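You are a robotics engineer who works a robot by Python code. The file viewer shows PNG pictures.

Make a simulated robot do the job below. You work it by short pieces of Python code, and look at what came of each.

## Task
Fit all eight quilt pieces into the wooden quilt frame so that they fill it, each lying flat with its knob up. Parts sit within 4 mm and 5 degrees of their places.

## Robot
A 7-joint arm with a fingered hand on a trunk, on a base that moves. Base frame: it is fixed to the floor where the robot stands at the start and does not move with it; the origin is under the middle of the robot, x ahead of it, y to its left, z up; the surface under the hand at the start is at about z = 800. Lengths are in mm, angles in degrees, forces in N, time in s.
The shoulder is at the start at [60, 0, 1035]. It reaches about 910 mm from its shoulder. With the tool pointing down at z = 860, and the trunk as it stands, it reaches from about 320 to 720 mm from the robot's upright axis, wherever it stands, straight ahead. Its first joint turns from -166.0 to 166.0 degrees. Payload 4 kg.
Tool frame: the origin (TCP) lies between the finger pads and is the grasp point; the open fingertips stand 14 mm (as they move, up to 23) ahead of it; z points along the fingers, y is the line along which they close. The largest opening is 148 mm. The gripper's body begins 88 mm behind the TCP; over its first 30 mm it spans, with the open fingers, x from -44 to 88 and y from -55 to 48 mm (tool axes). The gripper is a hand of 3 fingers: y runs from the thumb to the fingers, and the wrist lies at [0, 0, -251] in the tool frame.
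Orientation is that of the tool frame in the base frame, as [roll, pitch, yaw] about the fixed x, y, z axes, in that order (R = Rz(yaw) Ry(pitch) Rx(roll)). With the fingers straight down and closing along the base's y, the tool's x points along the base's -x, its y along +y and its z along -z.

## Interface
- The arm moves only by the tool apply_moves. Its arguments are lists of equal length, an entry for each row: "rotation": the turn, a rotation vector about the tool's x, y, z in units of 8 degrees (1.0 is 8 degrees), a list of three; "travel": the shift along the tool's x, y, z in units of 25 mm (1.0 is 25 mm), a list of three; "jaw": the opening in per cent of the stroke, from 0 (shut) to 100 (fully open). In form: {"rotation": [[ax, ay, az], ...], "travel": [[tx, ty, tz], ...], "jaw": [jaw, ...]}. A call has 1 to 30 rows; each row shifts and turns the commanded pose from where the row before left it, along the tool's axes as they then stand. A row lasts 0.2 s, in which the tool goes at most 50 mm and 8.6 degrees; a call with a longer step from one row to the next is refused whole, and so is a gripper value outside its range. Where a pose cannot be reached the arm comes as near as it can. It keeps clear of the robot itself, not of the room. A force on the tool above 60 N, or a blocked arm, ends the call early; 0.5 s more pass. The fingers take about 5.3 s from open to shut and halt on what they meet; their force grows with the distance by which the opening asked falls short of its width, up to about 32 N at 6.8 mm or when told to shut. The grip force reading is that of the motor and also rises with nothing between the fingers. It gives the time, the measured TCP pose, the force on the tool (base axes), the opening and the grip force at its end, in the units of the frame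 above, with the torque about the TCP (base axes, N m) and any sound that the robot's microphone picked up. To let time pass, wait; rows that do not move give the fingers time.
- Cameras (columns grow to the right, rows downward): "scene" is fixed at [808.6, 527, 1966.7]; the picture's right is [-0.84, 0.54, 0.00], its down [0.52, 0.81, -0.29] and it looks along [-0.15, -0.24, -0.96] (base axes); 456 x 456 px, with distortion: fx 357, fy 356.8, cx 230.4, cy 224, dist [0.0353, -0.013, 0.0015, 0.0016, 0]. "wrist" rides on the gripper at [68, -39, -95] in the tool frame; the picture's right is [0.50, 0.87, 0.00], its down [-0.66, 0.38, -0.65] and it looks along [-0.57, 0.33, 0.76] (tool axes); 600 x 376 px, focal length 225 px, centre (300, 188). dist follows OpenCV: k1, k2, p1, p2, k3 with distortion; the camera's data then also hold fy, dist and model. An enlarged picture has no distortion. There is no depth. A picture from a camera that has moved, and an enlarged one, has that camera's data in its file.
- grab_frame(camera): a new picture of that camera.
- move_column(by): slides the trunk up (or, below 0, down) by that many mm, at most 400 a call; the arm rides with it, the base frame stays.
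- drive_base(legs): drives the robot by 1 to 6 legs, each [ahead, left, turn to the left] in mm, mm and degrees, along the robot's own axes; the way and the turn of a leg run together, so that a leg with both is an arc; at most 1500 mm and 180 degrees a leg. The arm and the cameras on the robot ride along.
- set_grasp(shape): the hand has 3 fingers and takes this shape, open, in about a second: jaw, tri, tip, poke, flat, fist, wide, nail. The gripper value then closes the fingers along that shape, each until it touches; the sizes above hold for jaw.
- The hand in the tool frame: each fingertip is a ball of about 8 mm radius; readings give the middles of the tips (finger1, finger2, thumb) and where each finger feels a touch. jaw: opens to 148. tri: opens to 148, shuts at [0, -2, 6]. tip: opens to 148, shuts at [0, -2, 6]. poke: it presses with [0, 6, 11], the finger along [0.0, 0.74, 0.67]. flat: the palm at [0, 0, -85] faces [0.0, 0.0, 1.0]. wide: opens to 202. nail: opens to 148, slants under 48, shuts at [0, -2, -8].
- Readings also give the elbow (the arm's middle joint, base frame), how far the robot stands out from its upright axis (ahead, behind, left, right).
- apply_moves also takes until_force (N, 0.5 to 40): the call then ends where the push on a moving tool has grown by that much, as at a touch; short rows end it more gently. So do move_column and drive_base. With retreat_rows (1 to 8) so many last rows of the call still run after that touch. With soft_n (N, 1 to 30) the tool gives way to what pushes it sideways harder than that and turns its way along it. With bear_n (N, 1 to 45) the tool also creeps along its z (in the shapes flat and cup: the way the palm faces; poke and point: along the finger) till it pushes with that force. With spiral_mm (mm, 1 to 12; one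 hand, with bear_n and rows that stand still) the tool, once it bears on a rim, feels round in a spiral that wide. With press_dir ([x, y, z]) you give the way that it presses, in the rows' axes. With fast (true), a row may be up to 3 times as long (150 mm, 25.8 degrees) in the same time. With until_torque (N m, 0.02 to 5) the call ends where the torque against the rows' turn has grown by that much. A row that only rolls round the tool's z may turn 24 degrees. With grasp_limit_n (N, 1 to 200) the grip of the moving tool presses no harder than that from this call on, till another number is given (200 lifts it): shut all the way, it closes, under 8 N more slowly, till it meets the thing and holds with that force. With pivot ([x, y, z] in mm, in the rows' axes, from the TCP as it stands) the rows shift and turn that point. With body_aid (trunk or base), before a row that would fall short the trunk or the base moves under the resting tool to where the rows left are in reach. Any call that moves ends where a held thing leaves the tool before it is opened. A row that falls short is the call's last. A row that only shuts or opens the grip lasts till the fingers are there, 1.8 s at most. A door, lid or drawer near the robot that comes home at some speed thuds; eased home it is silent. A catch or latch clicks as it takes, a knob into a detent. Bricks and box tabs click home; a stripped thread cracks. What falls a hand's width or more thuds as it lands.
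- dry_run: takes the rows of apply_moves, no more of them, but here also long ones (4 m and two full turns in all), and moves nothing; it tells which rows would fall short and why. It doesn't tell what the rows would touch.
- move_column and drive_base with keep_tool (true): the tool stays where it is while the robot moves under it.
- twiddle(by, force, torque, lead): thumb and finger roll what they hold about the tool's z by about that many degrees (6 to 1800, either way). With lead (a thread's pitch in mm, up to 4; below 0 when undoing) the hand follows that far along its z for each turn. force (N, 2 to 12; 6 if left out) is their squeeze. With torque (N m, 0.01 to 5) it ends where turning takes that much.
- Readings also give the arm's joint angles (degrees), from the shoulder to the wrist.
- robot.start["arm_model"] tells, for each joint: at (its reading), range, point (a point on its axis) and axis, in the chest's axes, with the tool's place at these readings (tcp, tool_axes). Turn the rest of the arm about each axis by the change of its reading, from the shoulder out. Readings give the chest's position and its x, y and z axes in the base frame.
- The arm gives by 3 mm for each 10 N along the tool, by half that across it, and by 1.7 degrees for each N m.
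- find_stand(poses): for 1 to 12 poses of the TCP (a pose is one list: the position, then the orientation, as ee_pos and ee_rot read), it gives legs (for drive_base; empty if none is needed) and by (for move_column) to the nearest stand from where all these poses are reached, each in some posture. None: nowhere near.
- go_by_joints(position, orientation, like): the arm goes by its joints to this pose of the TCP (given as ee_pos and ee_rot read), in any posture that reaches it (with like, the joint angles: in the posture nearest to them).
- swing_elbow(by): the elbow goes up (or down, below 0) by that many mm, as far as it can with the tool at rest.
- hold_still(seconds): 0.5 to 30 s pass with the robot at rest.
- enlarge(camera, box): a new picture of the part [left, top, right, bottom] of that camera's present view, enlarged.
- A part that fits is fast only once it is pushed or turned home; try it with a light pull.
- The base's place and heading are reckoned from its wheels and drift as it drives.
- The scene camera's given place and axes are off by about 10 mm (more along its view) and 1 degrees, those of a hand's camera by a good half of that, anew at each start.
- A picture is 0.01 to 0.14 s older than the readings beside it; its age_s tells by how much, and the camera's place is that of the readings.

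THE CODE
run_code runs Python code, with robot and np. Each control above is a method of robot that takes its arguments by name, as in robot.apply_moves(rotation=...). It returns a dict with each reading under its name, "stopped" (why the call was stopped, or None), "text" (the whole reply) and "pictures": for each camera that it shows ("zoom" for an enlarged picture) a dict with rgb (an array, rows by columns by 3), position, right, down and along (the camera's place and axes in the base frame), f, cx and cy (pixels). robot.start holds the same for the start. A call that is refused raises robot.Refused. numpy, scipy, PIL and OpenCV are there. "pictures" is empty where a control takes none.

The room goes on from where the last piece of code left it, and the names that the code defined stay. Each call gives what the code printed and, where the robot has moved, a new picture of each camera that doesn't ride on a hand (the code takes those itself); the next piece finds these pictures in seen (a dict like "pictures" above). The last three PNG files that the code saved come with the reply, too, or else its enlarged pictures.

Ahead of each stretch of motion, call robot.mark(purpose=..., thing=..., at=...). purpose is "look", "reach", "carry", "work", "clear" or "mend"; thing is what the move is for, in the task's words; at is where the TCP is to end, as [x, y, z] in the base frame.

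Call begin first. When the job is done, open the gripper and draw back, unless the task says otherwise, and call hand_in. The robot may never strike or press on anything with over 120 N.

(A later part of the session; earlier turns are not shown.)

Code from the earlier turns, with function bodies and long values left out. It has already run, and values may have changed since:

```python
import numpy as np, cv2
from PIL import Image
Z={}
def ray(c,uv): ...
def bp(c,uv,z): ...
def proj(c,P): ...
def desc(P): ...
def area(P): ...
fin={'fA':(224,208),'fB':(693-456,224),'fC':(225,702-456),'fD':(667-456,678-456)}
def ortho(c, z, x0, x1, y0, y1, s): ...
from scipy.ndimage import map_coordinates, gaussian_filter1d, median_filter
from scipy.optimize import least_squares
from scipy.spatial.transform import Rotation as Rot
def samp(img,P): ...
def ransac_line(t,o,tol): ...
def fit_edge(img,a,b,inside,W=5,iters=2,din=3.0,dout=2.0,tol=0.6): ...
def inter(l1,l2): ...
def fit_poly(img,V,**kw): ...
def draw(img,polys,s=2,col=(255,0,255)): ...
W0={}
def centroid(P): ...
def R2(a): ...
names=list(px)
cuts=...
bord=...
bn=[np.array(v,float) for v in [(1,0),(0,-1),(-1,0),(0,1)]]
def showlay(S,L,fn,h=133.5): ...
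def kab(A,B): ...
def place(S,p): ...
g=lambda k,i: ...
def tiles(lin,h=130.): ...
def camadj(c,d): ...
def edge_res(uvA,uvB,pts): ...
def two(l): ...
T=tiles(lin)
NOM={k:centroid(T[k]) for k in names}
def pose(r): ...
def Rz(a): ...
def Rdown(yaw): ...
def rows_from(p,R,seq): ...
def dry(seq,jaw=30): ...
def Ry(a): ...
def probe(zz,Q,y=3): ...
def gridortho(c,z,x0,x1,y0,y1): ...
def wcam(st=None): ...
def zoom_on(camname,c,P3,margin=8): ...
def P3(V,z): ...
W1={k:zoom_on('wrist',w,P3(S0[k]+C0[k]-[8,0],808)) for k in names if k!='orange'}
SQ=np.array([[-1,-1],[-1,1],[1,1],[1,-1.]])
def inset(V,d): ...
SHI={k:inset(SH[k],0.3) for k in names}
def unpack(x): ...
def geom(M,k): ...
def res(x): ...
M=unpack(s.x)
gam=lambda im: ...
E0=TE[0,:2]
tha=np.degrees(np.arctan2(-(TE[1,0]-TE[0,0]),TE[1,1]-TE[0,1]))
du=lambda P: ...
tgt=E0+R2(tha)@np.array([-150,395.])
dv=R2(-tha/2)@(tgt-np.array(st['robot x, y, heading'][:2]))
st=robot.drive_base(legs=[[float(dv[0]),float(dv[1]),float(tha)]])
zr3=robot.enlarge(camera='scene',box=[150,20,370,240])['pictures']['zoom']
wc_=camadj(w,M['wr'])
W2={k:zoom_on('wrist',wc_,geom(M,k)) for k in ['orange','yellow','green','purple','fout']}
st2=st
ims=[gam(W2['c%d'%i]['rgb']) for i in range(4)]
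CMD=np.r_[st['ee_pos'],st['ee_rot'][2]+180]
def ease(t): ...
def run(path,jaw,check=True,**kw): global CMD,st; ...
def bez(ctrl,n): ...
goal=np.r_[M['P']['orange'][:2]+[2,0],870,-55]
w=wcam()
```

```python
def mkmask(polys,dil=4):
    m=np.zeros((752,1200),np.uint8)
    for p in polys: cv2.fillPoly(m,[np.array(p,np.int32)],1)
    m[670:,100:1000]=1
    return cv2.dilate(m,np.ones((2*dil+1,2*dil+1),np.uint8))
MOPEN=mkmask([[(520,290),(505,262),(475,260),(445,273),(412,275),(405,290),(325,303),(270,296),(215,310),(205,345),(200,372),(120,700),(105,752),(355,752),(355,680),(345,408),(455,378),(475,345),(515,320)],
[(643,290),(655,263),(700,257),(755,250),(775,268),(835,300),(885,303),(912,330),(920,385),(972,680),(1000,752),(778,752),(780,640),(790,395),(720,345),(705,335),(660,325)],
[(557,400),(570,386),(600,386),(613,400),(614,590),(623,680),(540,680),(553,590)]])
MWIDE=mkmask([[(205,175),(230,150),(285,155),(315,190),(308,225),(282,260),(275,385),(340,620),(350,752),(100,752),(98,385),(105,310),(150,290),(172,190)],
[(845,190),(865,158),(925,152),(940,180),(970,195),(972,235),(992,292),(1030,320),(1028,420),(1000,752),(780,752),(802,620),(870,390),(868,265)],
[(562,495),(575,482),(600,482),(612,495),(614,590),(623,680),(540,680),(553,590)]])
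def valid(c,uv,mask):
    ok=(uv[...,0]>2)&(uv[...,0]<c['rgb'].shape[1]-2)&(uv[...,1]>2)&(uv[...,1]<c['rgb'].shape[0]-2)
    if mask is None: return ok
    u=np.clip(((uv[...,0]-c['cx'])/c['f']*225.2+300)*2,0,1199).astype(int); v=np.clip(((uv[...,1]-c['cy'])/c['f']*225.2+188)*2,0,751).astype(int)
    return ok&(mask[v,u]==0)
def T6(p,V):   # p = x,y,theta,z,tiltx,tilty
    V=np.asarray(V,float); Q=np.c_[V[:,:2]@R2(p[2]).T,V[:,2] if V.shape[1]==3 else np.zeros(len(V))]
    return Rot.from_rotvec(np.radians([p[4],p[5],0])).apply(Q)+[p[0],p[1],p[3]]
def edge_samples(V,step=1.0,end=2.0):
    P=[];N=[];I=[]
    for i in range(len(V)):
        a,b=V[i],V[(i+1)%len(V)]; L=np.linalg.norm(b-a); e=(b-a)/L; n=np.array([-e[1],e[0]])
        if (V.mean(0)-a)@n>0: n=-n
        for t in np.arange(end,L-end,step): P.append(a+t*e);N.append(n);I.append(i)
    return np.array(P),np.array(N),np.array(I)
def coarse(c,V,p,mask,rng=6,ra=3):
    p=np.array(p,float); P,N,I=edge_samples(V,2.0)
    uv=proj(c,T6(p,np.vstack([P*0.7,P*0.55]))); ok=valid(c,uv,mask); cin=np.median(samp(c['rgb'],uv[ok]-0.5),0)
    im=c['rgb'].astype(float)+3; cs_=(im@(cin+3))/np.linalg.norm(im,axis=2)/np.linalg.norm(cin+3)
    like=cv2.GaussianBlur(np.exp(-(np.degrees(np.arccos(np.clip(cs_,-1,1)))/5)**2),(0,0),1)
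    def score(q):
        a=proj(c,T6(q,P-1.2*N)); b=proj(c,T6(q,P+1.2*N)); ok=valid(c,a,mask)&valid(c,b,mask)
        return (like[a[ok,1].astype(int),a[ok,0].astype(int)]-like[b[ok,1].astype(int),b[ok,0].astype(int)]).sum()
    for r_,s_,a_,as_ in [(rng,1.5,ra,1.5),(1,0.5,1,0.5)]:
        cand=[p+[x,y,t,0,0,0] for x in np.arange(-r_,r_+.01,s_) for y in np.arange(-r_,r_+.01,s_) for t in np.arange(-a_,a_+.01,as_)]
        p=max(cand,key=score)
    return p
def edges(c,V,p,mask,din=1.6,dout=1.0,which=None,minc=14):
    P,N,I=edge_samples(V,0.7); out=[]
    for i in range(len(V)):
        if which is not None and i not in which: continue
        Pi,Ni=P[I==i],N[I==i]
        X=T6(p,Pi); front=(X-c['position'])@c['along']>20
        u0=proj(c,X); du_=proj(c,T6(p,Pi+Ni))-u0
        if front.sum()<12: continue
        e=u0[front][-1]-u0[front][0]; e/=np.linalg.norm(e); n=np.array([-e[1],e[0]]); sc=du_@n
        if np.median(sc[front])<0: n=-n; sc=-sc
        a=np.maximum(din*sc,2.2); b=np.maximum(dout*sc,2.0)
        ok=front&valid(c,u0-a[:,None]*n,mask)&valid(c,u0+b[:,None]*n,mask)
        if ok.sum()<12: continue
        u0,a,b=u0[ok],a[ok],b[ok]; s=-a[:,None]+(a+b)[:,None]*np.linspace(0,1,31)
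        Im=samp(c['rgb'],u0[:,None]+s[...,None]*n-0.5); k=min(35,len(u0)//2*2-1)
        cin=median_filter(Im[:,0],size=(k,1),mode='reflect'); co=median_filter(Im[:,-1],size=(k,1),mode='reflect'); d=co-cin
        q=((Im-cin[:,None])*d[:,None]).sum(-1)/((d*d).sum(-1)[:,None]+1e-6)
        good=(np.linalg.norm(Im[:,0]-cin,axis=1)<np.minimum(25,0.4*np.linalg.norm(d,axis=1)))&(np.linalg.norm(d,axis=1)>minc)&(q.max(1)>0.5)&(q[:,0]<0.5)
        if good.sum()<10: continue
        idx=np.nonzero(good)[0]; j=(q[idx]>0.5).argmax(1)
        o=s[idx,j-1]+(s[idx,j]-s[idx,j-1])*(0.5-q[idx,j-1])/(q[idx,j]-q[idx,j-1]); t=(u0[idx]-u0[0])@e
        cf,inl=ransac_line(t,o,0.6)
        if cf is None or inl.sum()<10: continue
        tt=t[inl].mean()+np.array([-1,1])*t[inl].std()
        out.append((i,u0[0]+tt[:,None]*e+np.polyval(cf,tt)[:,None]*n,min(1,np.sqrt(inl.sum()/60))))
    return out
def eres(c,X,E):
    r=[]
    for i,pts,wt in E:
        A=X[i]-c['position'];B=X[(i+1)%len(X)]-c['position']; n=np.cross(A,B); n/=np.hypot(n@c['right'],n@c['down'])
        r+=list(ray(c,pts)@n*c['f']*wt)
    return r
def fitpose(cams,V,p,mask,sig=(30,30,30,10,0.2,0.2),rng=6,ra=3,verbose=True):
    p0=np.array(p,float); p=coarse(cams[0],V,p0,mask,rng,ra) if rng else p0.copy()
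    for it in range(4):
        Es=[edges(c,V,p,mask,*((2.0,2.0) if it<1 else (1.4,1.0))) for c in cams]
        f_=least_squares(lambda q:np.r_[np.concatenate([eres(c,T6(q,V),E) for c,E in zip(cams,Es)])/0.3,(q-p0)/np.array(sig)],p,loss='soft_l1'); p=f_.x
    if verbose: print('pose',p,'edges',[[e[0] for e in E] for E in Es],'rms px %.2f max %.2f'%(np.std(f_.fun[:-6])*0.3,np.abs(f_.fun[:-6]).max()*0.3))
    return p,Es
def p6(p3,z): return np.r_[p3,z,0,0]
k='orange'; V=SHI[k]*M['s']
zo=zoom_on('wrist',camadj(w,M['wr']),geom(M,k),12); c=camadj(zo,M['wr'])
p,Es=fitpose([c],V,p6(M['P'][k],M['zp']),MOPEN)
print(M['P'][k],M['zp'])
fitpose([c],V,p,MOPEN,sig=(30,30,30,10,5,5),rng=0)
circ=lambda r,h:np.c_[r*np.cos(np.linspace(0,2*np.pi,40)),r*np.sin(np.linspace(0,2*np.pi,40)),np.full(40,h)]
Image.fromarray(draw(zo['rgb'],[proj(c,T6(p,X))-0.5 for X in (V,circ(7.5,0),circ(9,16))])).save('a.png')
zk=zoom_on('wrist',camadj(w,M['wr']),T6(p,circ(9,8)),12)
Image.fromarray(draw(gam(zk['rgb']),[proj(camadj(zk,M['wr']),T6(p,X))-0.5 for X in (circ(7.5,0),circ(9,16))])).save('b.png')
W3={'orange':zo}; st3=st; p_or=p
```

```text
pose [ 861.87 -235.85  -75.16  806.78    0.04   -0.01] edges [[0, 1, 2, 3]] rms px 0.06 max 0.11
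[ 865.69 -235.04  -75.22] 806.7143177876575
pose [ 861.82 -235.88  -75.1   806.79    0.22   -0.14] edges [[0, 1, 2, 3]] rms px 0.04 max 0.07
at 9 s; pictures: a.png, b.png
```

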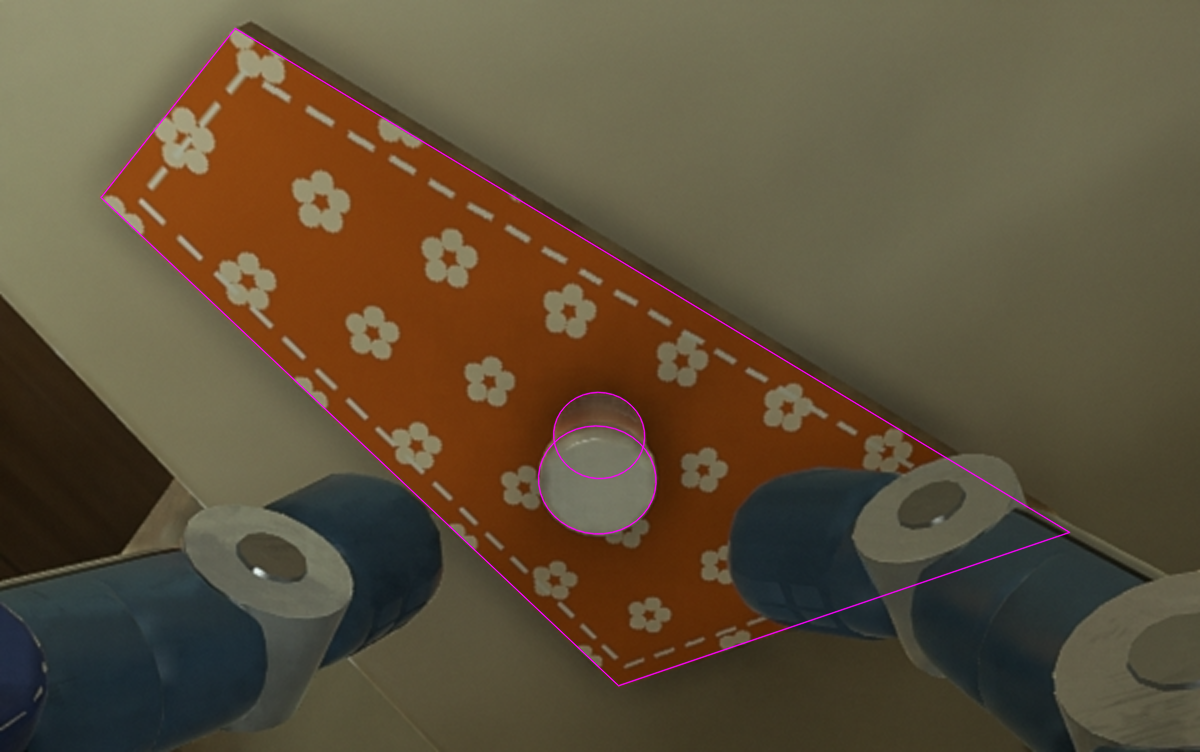

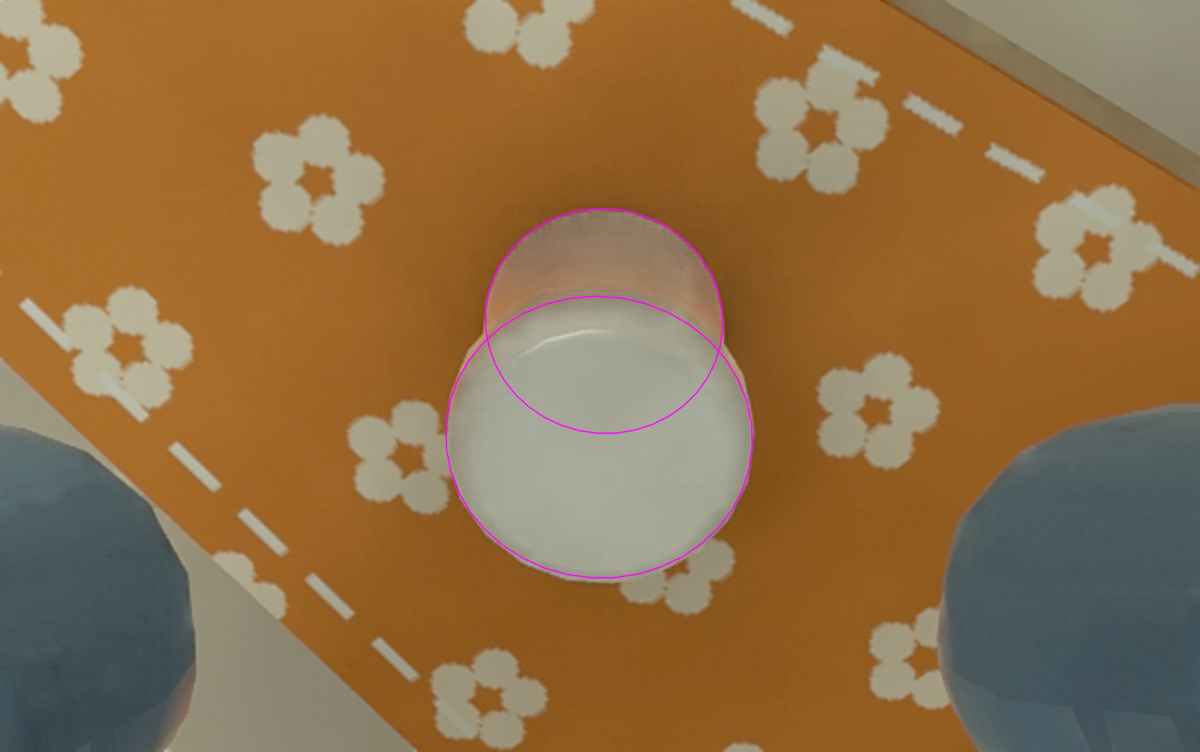

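```python
def Rc(c):
    U,_,Vt=np.linalg.svd(np.c_[c['right'],c['down'],c['along']]); return U@Vt
RTC=Rot.from_matrix([pose(s_)[1].T@Rc(c_) for s_,c_ in [(robot.start,W0['red']),(st2,W2['orange']),(st3,W3['orange'])]]).mean().as_matrix()
print(RTC.T, [pose(s_)[1].T@(c_['position']-pose(s_)[0]) for s_,c_ in [(robot.start,W0['red']),(st2,W2['orange']),(st3,W3['orange'])]])
MOUNT=np.array([68.,-39.2,-95.])
def intool(c,wr):
    o=dict(c); o['position']=MOUNT; o['right'],o['down'],o['along']=RTC.T; return camadj(o,wr)
def ball(c,P,r=8):
    d=P-c['position']; d=d/np.linalg.norm(d); a=np.cross(d,[0,0,1.]); a/=np.linalg.norm(a); b=np.cross(d,a); t=np.linspace(0,2*np.pi,40)
    return proj(c,P+r*(np.cos(t)[:,None]*a+np.sin(t)[:,None]*b))
zf_=robot.enlarge(camera='wrist',box=[195,118,390,240])['pictures']['zoom']
Image.fromarray(draw(gam(zf_['rgb']),[ball(intool(zf_,M['wr']),np.array(P))-0.5 for P in st['fingertips']])).save('a.png')
w0img=np.array(Image.open('w0.png'))
Image.fromarray(draw(gam(w0img),[ball(intool(w,M['wr']),np.array(P))-0.5 for P in robot.start['fingertips']])).save('b.png')
```

```text
[[ 0.5   0.87  0.  ]
 [-0.65  0.38 -0.65]
 [-0.57  0.33  0.76]] [array([ 68.8 , -38.77, -95.53]), array([ 68.34, -39.12, -94.6 ]), array([ 66.82, -39.57, -94.36])]
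at 9 s; pictures: a.png, b.png
```

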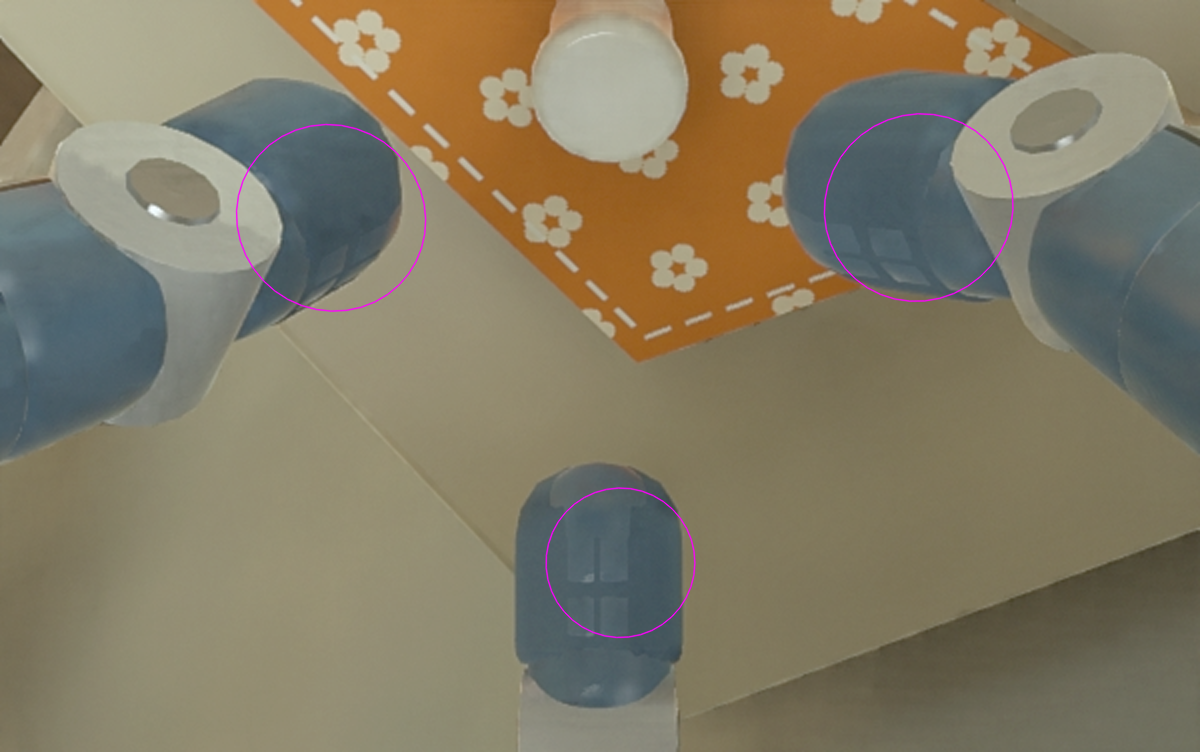

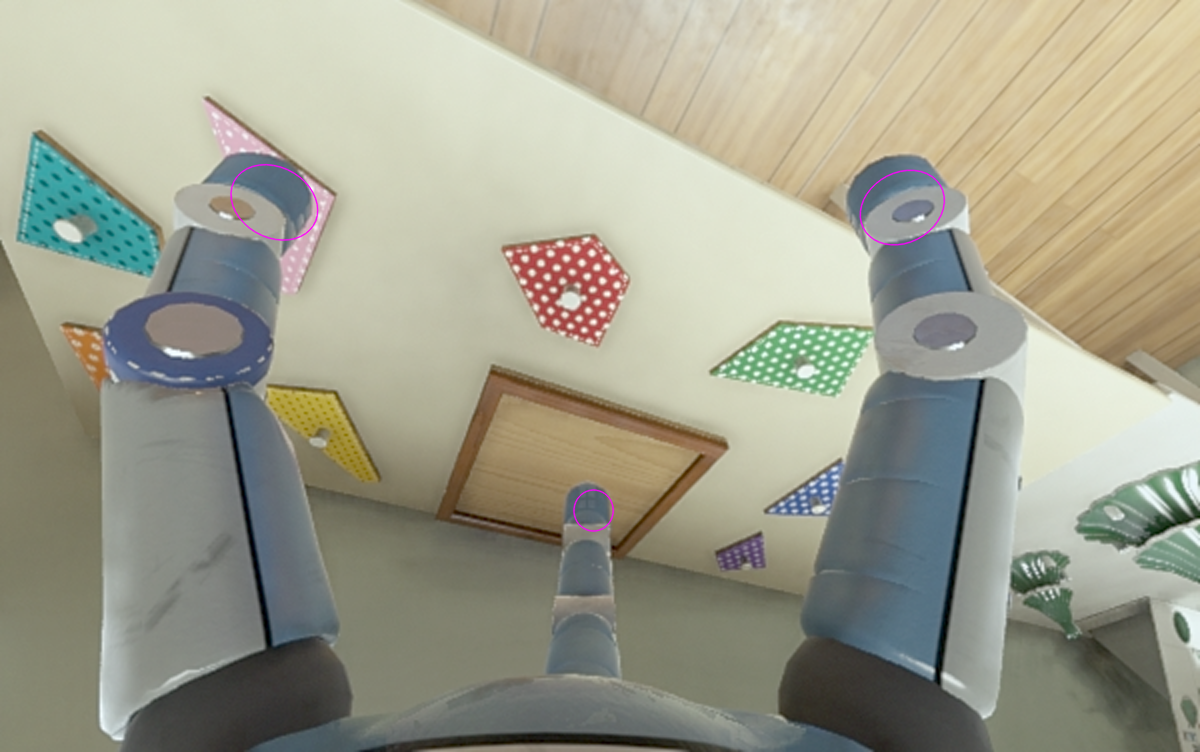

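```python
WR=M['wr']+[2.6,2.0,0,0,0,0]; SC=M['s']
def cc(c,cmd=None):
    cmd=CMD if cmd is None else cmd
    Rt=Rc(c)@RTC.T; o=dict(c); o['position']=cmd[:3]+Rt@MOUNT; return camadj(o,WR)
p,Es=fitpose([cc(zo)],V,p_or,MOPEN)
goal=np.r_[p[:2],p[3]+15.5,CMD[3]]
robot.mark(purpose='reach',thing='orange quilt piece',at=goal[:3].tolist())
run(bez([CMD,goal+[0,0,25,0],goal],7),28,until_force=4)
w=wcam(); zo2=zoom_on('wrist',cc(w),T6(p,V),12)
p2,Es=fitpose([cc(zo2)],V,p,MOPEN); print('rel',p2[[0,1,3]]-CMD[:3])
Image.fromarray(draw(zo2['rgb'],[proj(cc(zo2),T6(p2,X))-0.5 for X in (V,)])).save('a.png')
```

```text
pose [ 865.25 -233.21  -75.15  806.84    0.08   -0.02] edges [[0, 1, 2, 3]] rms px 0.05 max 0.10
cmd [ 865.25 -233.21  822.34  -55.  ] | at [864.8, -234.7, 824.8] [-179.8, 0.0, 124.7] F [-0.9, 0.4, 2.8] open 41.7 grip 0.0 stopped None
pose [ 864.38 -232.51  -75.13  805.83    0.09   -0.06] edges [[0, 1, 2, 3]] rms px 0.11 max 0.18
rel [ -0.87   0.69 -16.52]
at 12 s; pictures: scene, a.png
```

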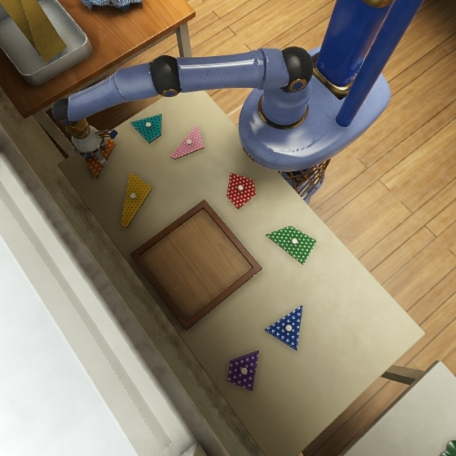

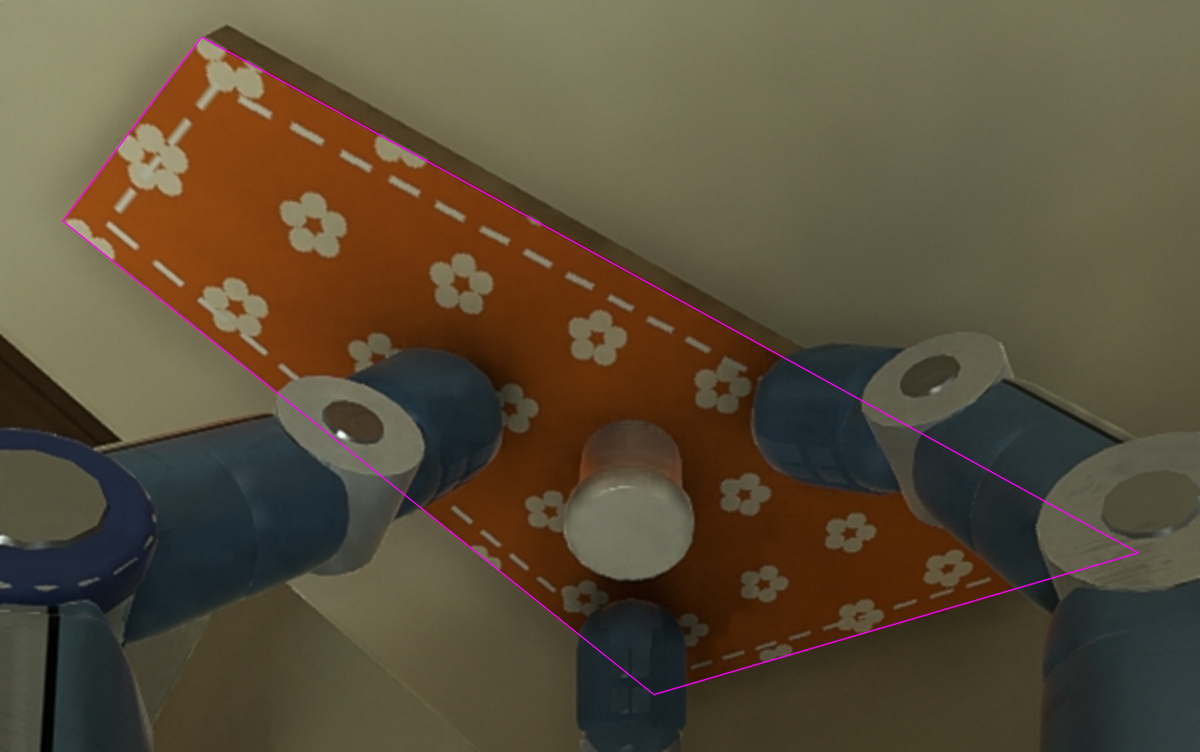

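```python
print(st['text'])
g_=CMD+[0,0,2.2,0]
run([g_,g_,g_],[20,0,0],grasp_limit_n=12)
print(st['text'])
w=wcam(); zo3=zoom_on('wrist',cc(w),T6(p,V),12)
p3,Es=fitpose([cc(zo3)],V,p,MOPEN,sig=(30,30,30,10,3,3)); print('rel',p3[[0,1,3]]-CMD[:3])
Image.fromarray(draw(zo3['rgb'],[proj(cc(zo3),T6(p3,X))-0.5 for X in (V,)])).save('a.png')
Image.fromarray(draw(gam(w['rgb']),[])).save('w.png')
```

```text
time_s: 11.5
ee_pos: [864.8, -234.7, 824.8]
ee_rot: [-179.8, 0.0, 124.7]
wrist_force: [-0.9, 0.4, 2.8]
ft_torque: [0.0, -0.06, 0.0]
opening: 41.7
gripper_force: 0.0
shape: jaw
fingertips: [[25.8, 14.7, 5.9], [-25.7, 14.4, 6.4], [-0.5, -28.6, 6.0]]
touch: [[23.5, 14.4, 14.7], [-22.8, 16.7, 15.2], -]
joint angles: [25.4, 75.3, -13.0, 44.0, 14.1, 61.9, -64.8]
elbow: [599.1, -89.8, 1194.9]
joints allow a turn about the tool's z of: [250.0, -120.0]
trunk travel left (down, up): [-580.0, 10.0]
robot x, y, heading: [225.5, 26.1, 5.6]
stands out: [672.0, 328.0, 329.0, 373.0]
chest position: [228.8, 25.6, 1144.2]
chest axes: [[0.9952, 0.0974, 0.0001], [-0.0974, 0.9952, -0.0001], [-0.0001, 0.0001, 1.0]]
cmd [ 865.25 -233.21  824.54  -55.  ] | at [864.3, -233.0, 825.6] [-179.8, 0.0, 124.7] F [0.1, 0.0, -1.0] open 11.2 grip 9.6 stopped None
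time_s: 13.8
ee_pos: [864.3, -233.0, 825.6]
ee_rot: [-179.8, 0.0, 124.7]
wrist_force: [0.1, 0.0, -1.0]
mean force: [0.26, -0.39, 0.14]
ft_torque: [-0.01, 0.02, -0.01]
opening: 11.2
gripper_force: 9.6
shape: jaw
fingertips: [[11.9, 8.2, 6.7], [-10.1, 6.0, 5.6], [-1.0, -14.0, 6.5]]
touch: [[7.6, 4.3, 4.9], [-5.7, 2.5, 5.2], [0.8, -9.0, 5.1]]
joint angles: [25.4, 75.1, -13.0, 44.0, 14.0, 62.0, -64.7]
elbow: [598.8, -92.0, 1198.1]
joints allow a turn about the tool's z of: [250.0, -120.0]
trunk travel left (down, up): [-580.0, 10.0]
robot x, y, heading: [225.5, 26.1, 5.6]
stands out: [664.0, 328.0, 329.0, 373.0]
chest position: [229.0, 25.5, 1144.1]
chest axes: [[0.9952, 0.0974, -0.0002], [-0.0974, 0.9952, 0.0001], [0.0002, 0.0, 1.0]]
pose [ 866.68 -228.74  -75.45  806.59   -0.18    0.39] edges [[0, 1, 2]] rms px 0.01 max 0.02
rel [  1.43   4.47 -17.96]
at 14 s; pictures: scene, a.png, w.png
```

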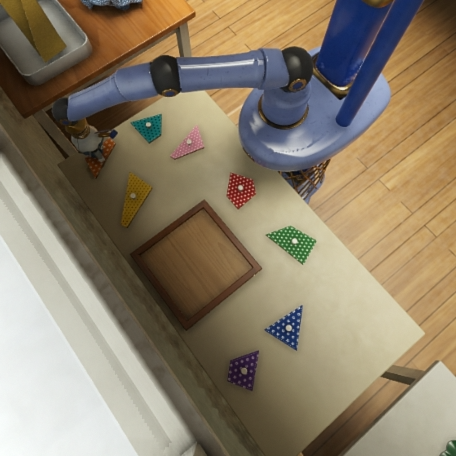

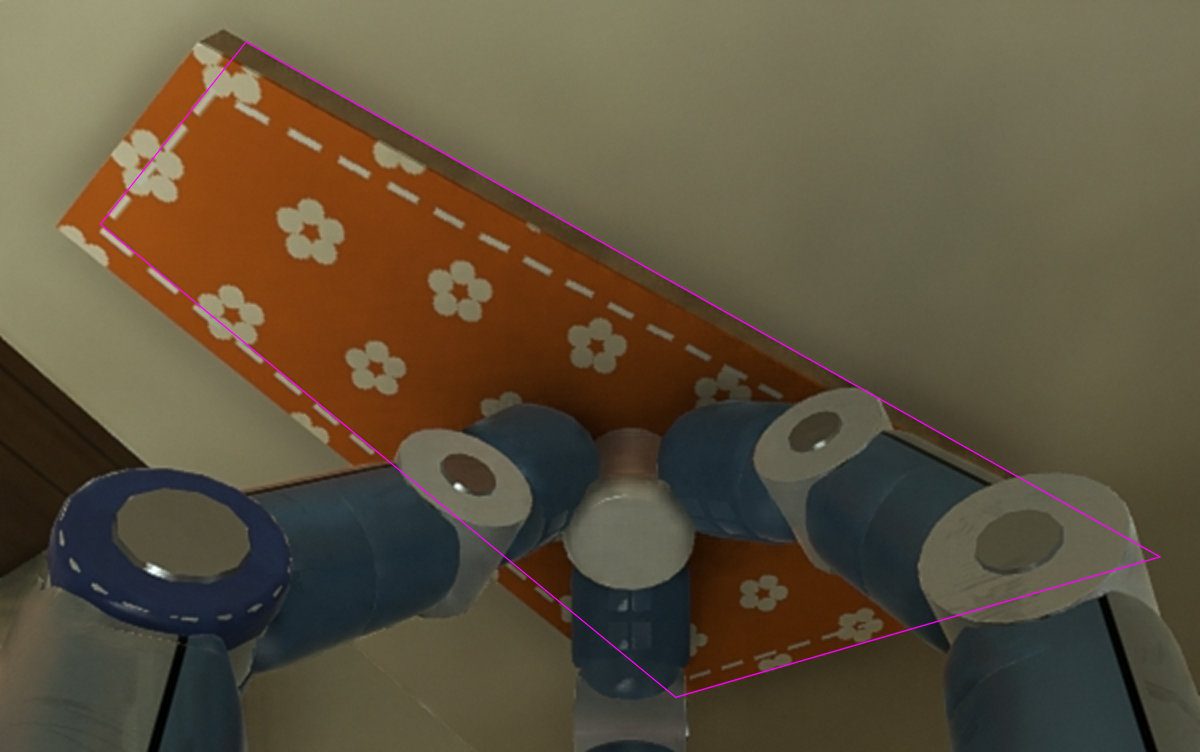

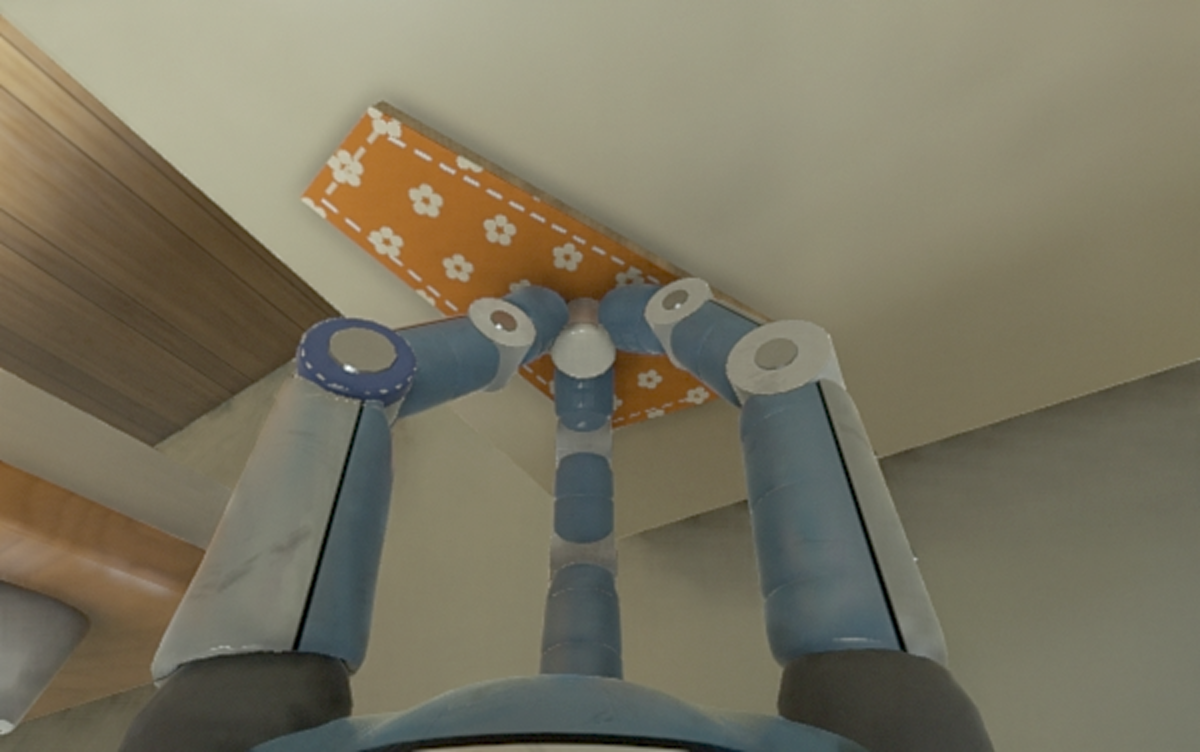

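```python
MHELD=mkmask([[(570,310),(555,288),(525,284),(502,296),(475,296),(467,310),(395,326),(350,315),(305,328),(295,365),(292,380),(148,670),(120,752),(355,752),(362,665),(395,425),(410,412),(505,388),(522,364),(550,352)],
[(597,305),(612,286),(660,283),(698,275),(714,290),(770,320),(810,319),(835,342),(848,395),(946,670),(970,752),(775,752),(765,600),(740,405),(678,370),(665,356),(615,352)],
[(550,345),(568,296),(598,296),(618,345),(614,400),(614,560),(624,680),(540,680),(553,560),(555,400)]])
p3,Es=fitpose([cc(zo3)],V,p,MHELD,sig=(30,30,30,10,3,3),rng=3); print('rel',p3[[0,1,3]]-CMD[:3])
from scipy.optimize import linprog
def adjpairs():
    out=[]
    for j,(A,B) in enumerate(cuts):
        for ka,ia in A:
            for kb,ib in B:
                a0,a1=T[ka][ia],T[ka][(ia+1)%len(T[ka])]; b0,b1=T[kb][ib],T[kb][(ib+1)%len(T[kb])]
                e=(a1-a0)/np.linalg.norm(a1-a0); n=np.array([-e[1],e[0]])
                lo=max(0,min((b0-a0)@e,(b1-a0)@e)); hi=min((a1-a0)@e,max((b0-a0)@e,(b1-a0)@e))
                if hi-lo>3: out.append((ka,kb,n,ia,ib))
    return out
ADJ=adjpairs()
def layout(clear,lam=0.25):
    def r(x):
        D=dict(zip(names,x[:16].reshape(8,2))); g=x[16]
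        return np.r_[[(D[b]-D[a])@n+0.6-g for a,b,n,_,_ in ADJ],[clear+0.3-D[k]@n-g for n,l in zip(bn,bord) for k,i in l],lam*x[:16]]
    s=least_squares(r,np.zeros(17)); return dict(zip(names,s.x[:16].reshape(8,2))),s.fun[:-16]+s.x[16]
print(M['hi']/SC-130)
D,g=layout(M['hi']/SC-130); print(D,g,[(a,b) for a,b,*_ in ADJ])
```

```text
pose [ 864.37 -232.77  -75.22  808.24   -0.71   -0.24] edges [[0, 1, 2, 3]] rms px 0.13 max 0.17
rel [ -0.88   0.44 -16.3 ]
1.8872712645893444
{'orange': array([ 0.97, -0.69]), 'teal': array([0.76, 0.16]), 'pink': array([-0.8 , -0.52]), 'yellow': array([0.46, 0.87]), 'red': array([-0.01, -0.12]), 'green': array([-0.65,  0.59]), 'blue': array([ 0.41, -0.9 ]), 'purple': array([-0.28, -0.82])} [1.66 1.34 1.57 1.41 1.32 1.21 1.25 1.32 1.2  1.32 1.41 1.35 1.37 1.33 1.73 1.43 1.21 1.5  1.28 1.36 1.67 1.38 1.53 1.6  1.32] [('yellow', 'green'), ('red', 'green'), ('green', 'pink'), ('red', 'pink'), ('red', 'purple'), ('pink', 'purple'), ('purple', 'blue'), ('red', 'blue'), ('blue', 'orange'), ('red', 'orange'), ('red', 'teal'), ('orange', 'teal'), ('teal', 'yellow'), ('red', 'yellow')]
at 14 s; pictures: none, as the robot has not moved
```

```python
SQN=np.array([[-1,0],[0,1],[1,0],[0,-1.]])  # outward normal of edge i of SQ
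def fline(c,fr,G,kind,i):
    # fr: x,y,theta,z(floor),tx,ty ; G: hi,ho,h(wall height),b ; returns polygon (3D, frame coords) whose edge i is the visible line
    cp=R2(-fr[2])@(c['position'][:2]-fr[:2]); dn=cp@SQN[i]; hi,ho,h,b=G
    if kind=='in': return (hi,0. if dn<hi else h)
    if dn>ho: return None
    return (ho,h) if ho-dn<c['position'][2]-fr[3]-h else (ho-b,h+b)
def fedges(c,fr,G,mask,sel=None,din=1.3,dout=1.0):
    out=[]
    for kind in ('in','out'):
        for i in range(4):
            if sel is not None and (kind,i) not in sel: continue
            l=fline(c,fr,G,kind,i)
            if l is None: continue
            out+=[(kind,e) for e in edges(c,SQ*l[0],fr+[0,0,0,l[1],0,0],mask,din,dout,which=[i],minc=12)]
    return out
def fres(c,fr,G,E):
    r=[]
    for kind,e in E:
        l=fline(c,fr,G,kind,e[0]) or (G[1],G[2]); r+=eres(c,T6(fr,P3(SQ*l[0],l[1])),[e])
    return r
# observations: (view index, picture, object, edges)
VS={k:SHI[k]*SC for k in names}
zp=M['zp']
views=[[(Z[k],k) for k in names]+[(Z[k],'F') for k in fin],
 [(W0['red'],'red'),(W0['green'],'green'),(W0['teal'],'teal'),(W0['yellow'],'yellow'),(W0['bp'],'blue'),(W0['bp'],'purple'),(W0['frame'],'F')],
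 [(W1[k],k if k in names else 'F') for k in W1],[(W2[k],k if k in names else 'F') for k in W2]]
base=[lambda c:camadj(c,M['sc']),lambda c:camadj(camadj(c,M['v'][0]),M['wr']),lambda c:camadj(camadj(c,M['v'][1]),M['wr']),lambda c:camadj(c,M['wr'])]
OB=[]
for j,v in enumerate(views):
    for c,k in v:
        if k!='F':
            q,Es=fitpose([base[j](c)],VS[k],p6(M['P'][k],zp),None if j==0 else MWIDE,sig=(30,30,30,.1,.1,.1),rng=6 if j==3 else 0,ra=0.01,verbose=False); OB.append((j,c,k,Es[0]))
def unp(x): return x[:24].reshape(4,6),dict(zip(names,x[24:48].reshape(8,3))),np.r_[x[48:52],0,0],np.r_[x[52:55],1.5]
def r2(x,FO):
    dv,PP,fr,G=unp(x); r=[]
    for j,c,k,E in OB: r+=eres(camadj(base[j](c),dv[j]),T6(p6(PP[k],zp),VS[k]),E)
    for j,c,E in FO: r+=fres(camadj(base[j](c),dv[j]),fr,G,E)
    return np.r_[np.array(r)/0.25,(x-xx0)[:24]/20,(x-xx0)[24:48]/3,(x-xx0)[48:]/20]
xx0=np.r_[np.zeros(24),np.ravel([M['P'][k] for k in names]),M['fr'],809.5,131.3,151,9.5]
s=least_squares(r2,xx0,args=([],),loss='soft_l1',max_nfev=15); xx=s.x; print(np.std(s.fun[:-55])*.25)
for it in range(3):
    dv,PP,fr,G=unp(xx)
    FO=[(j,c,fedges(camadj(base[j](c),dv[j]),fr,G,None if j==0 else MWIDE,din=2.5 if it==0 else 1.3,dout=2 if it==0 else 1)) for j,v in enumerate(views) for c,k in v if k=='F']
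    s=least_squares(r2,xx,args=(FO,),loss='soft_l1',max_nfev=12); xx=s.x; print(np.std(s.fun[:-55])*.25,xx[48:])
dv,PP,fr,G=unp(xx)
for j,c,E in FO: print(j,[(k,e[0]) for k,e in E],np.round(fres(camadj(base[j](c),dv[j]),fr,G,E),1))
print(dv)
```

```text
0.3079879448236231
0.7056426280054905 [774.94 271.07   6.22 810.23 129.67 151.22   8.7 ]
0.2391189044916265 [775.1  271.06   6.21 810.1  129.75 151.28   8.64]
0.15327499104712375 [775.24 271.16   6.2  809.87 129.83 151.4    8.66]
0 [('in', 0), ('in', 3), ('out', 0), ('out', 3)] [ 0.1  0.1  0.1  0.1 -0.2 -0.1 -0.2 -0.2]
0 [('in', 0), ('in', 1), ('out', 0)] [ 0.1  0.  -0.1 -0.1 -0.1 -0.1]
0 [('in', 1), ('in', 2)] [-0.4 -0.3  0.2 -1. ]
0 [('in', 2), ('in', 3), ('out', 2), ('out', 3)] [-0.7  0.4  0.3  0.1 -0.1  0.2 -0.2 -0.2]
1 [('in', 0), ('in', 1), ('in', 2), ('in', 3), ('out', 1), ('out', 2)] [ 0.2  0.1 -0.2 -0.   0.1  0.1 -0.1 -0.1  0.1  0.1 -0.3 -0.3]
2 [('in', 0), ('in', 1), ('in', 2), ('in', 3), ('out', 1), ('out', 2)] [ 0.5  0.2 -0.1  0.   0.   0.  -0.1 -0.1  0.2  0.3 -0.2 -0.2]
3 [('in', 0), ('in', 1), ('in', 2), ('in', 3), ('out', 1), ('out', 2), ('out', 3)] [ 0.2  0.1 -0.2 -0.2 -0.  -0.1  0.2  0.3  0.1  0.1  0.1  0.  -0.1 -0.1]
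3 [('in', 0), ('in', 3), ('out', 3)] [ 0.  -0.  -0.2  0.   0.1  0. ]
3 [('in', 0), ('in', 1), ('out', 1)] [ 0.  -0.  -0.1 -0.1  0.2 -0.3]
3 [('in', 1), ('in', 2), ('out', 1), ('out', 2)] [-0.   0.   0.  -0.   0.1  0.2  0.1  0.3]
3 [('in', 2), ('in', 3), ('out', 2), ('out', 3)] [ 0.  -0.   0.   0.1  0.4  0.1 -0.   0. ]
[[-0.21 -0.15  0.96 -0.01  0.01 -0.  ]
 [-0.35  0.37  0.59  0.05  0.03  0.03]
 [-0.42 -0.16  0.58 -0.01  0.03 -0.02]
 [-2.    1.32  1.73 -0.1   0.1   0.13]]
at 14 s; pictures: none, as the robot has not moved
```

```python
# frame pose in command coordinates, from the view after the drive
c_t=camadj(base[3](W2['fout']),dv[3]); c_c=cc(W2['fout'],np.r_[st2['ee_pos'],5.6])
Rw=Rc(c_c)@Rc(c_t).T
W2C=lambda P:(np.atleast_2d(P)-c_t['position'])@Rw.T+c_c['position']
print(np.degrees(Rot.from_matrix(Rw).as_rotvec()),W2C(np.r_[PP['orange'][:2],zp]),p)
dyaw=np.degrees(Rot.from_matrix(Rw).as_rotvec())[2]
q=W2C(fr[[0,1,3]])[0]; FR=np.r_[q[:2],fr[2]+dyaw,p[3]+fr[3]-zp,0,0]; print(FR,q)
def target(k,FR,D): return np.r_[place((NOM[k]*SC+D[k])[None],FR)[0],FR[2]]
def wrap(a): return (a+180)%360-180
def cmd_for(pp,tg,z):
    dth=wrap(tg[2]-pp[2]); return np.r_[tg[:2]-R2(dth)@(pp[:2]-CMD[:2]),z,CMD[3]+dth]
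def arc(a,b,ztop,n,lead=0.12,tail=0.1):
    t=np.arange(1,n+1)/n; u=ease(np.clip((t-lead)/(1-lead-tail),0,1))
    P=a+u[:,None]*(b-a)
    P[:,2]=a[2]+(ztop-a[2])*ease(np.clip(t/0.3,0,1))-(ztop-b[2])*ease(np.clip((t-0.7)/0.3,0,1))
    return list(P)
goal=cmd_for(p3,target('orange',FR,D),851)
robot.mark(purpose='carry',thing='orange quilt piece',at=[goal[0],goal[1],835])
run(arc(CMD,goal,885,24),0)
w=wcam(); Image.fromarray(draw(gam(w['rgb']),[proj(cc(w),T6(FR,P3(SQ*G[0],h)))-0.5 for h in (0,)])).save('w.png')
def carry_pose(pp,c0,c1):
    d=c1[3]-c0[3]; return np.r_[c1[:2]+R2(d)@(pp[:2]-c0[:2]),pp[2]+d,pp[3]+c1[2]-c0[2],R2(d)@pp[4:6]]
ph=carry_pose(p3,g_,CMD)
zh=zoom_on('wrist',cc(w),T6(ph,V),20); print(ph)
ph,Es=fitpose([cc(zh)],V,ph,MHELD,sig=(30,30,30,10,3,3),rng=3)
Image.fromarray(draw(gam(zh['rgb']),[proj(cc(zh),T6(ph,X))-0.5 for X in (V,)])).save('a.png')
```

```text
[-0.19 -0.02  0.03] [[ 863.08 -232.58  810.26]] [ 865.25 -233.21  -75.15  806.84    0.08   -0.02]
[772.51 273.29   6.23 810.     0.     0.  ] [772.51 273.29 811.71]
cmd [877.78 227.99 851.    26.45] | at [875.8, 229.1, 851.0] [179.6, 0.2, -153.6] F [0.8, -0.3, -0.1] open 10.8 grip 11.9 stopped None
[877.21 227.18   6.23 834.7    0.13  -0.74]
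pose [877.13 227.21   6.58 834.63   0.21  -0.94] edges [[0, 1, 2, 3]] rms px 0.07 max 0.11
at 19 s; pictures: scene, w.png, a.png
```

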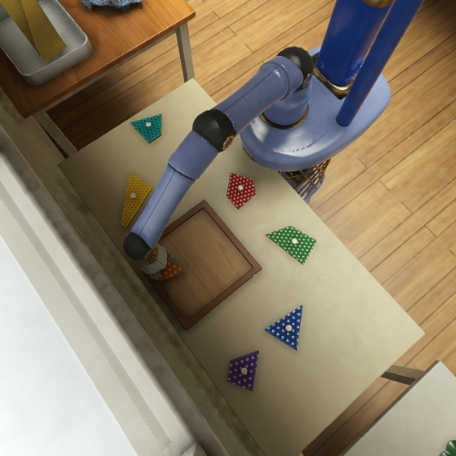

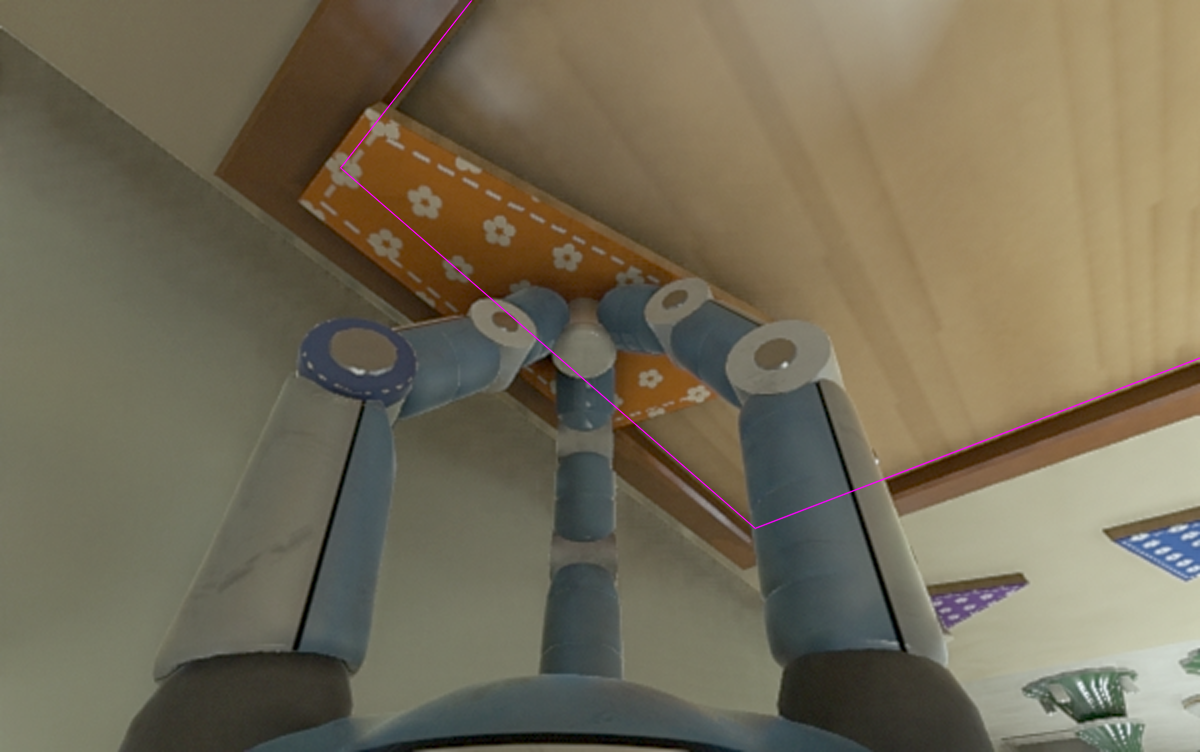

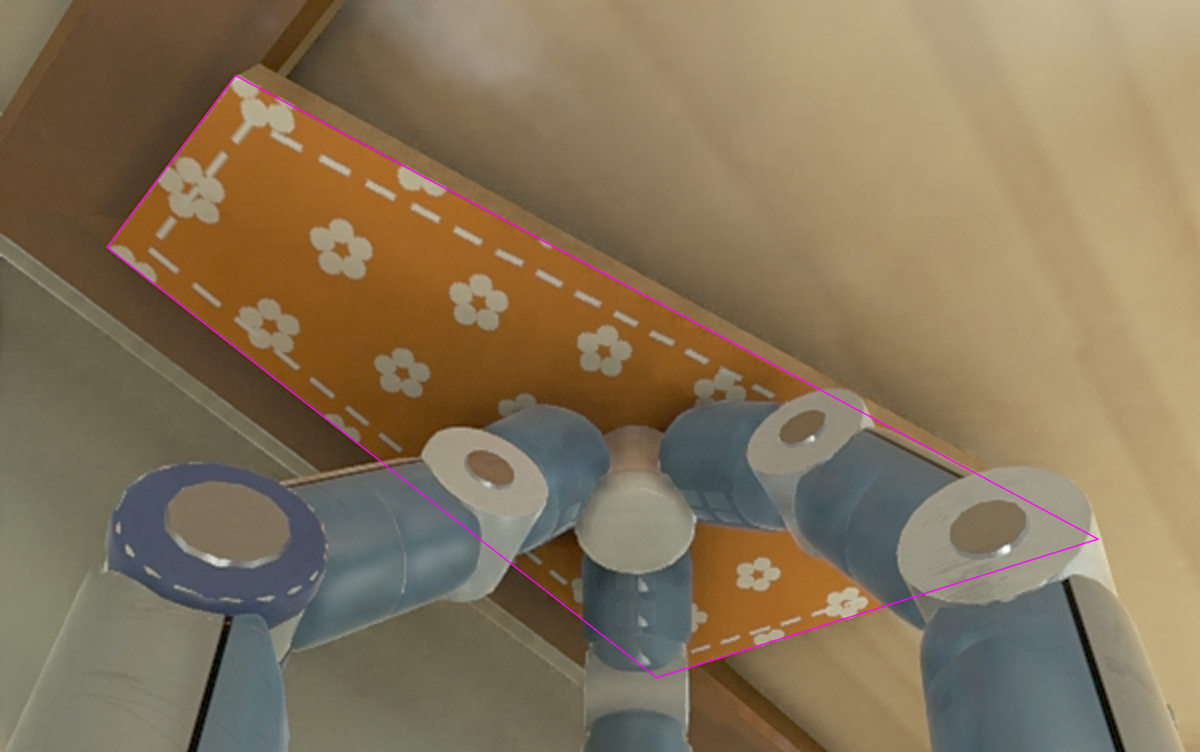

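```python
def zb(l,t,s=100): return robot.enlarge(camera='wrist',box=[l,t,l+s,t+int(round(s*376/600))])['pictures']['zoom']
H1=[zb(150,0),zb(295,208,125),zb(440,175,130),zb(95,50,130)]
a=[gam(c['rgb']) for c in H1]
Image.fromarray(np.vstack([np.hstack(a[:2]),np.hstack(a[2:])])).save('a.png')
Image.fromarray(draw(a[0],[])).save('b.png');Image.fromarray(draw(a[1],[])).save('c.png')
```

```text
at 19 s; pictures: a.png, b.png, c.png
```

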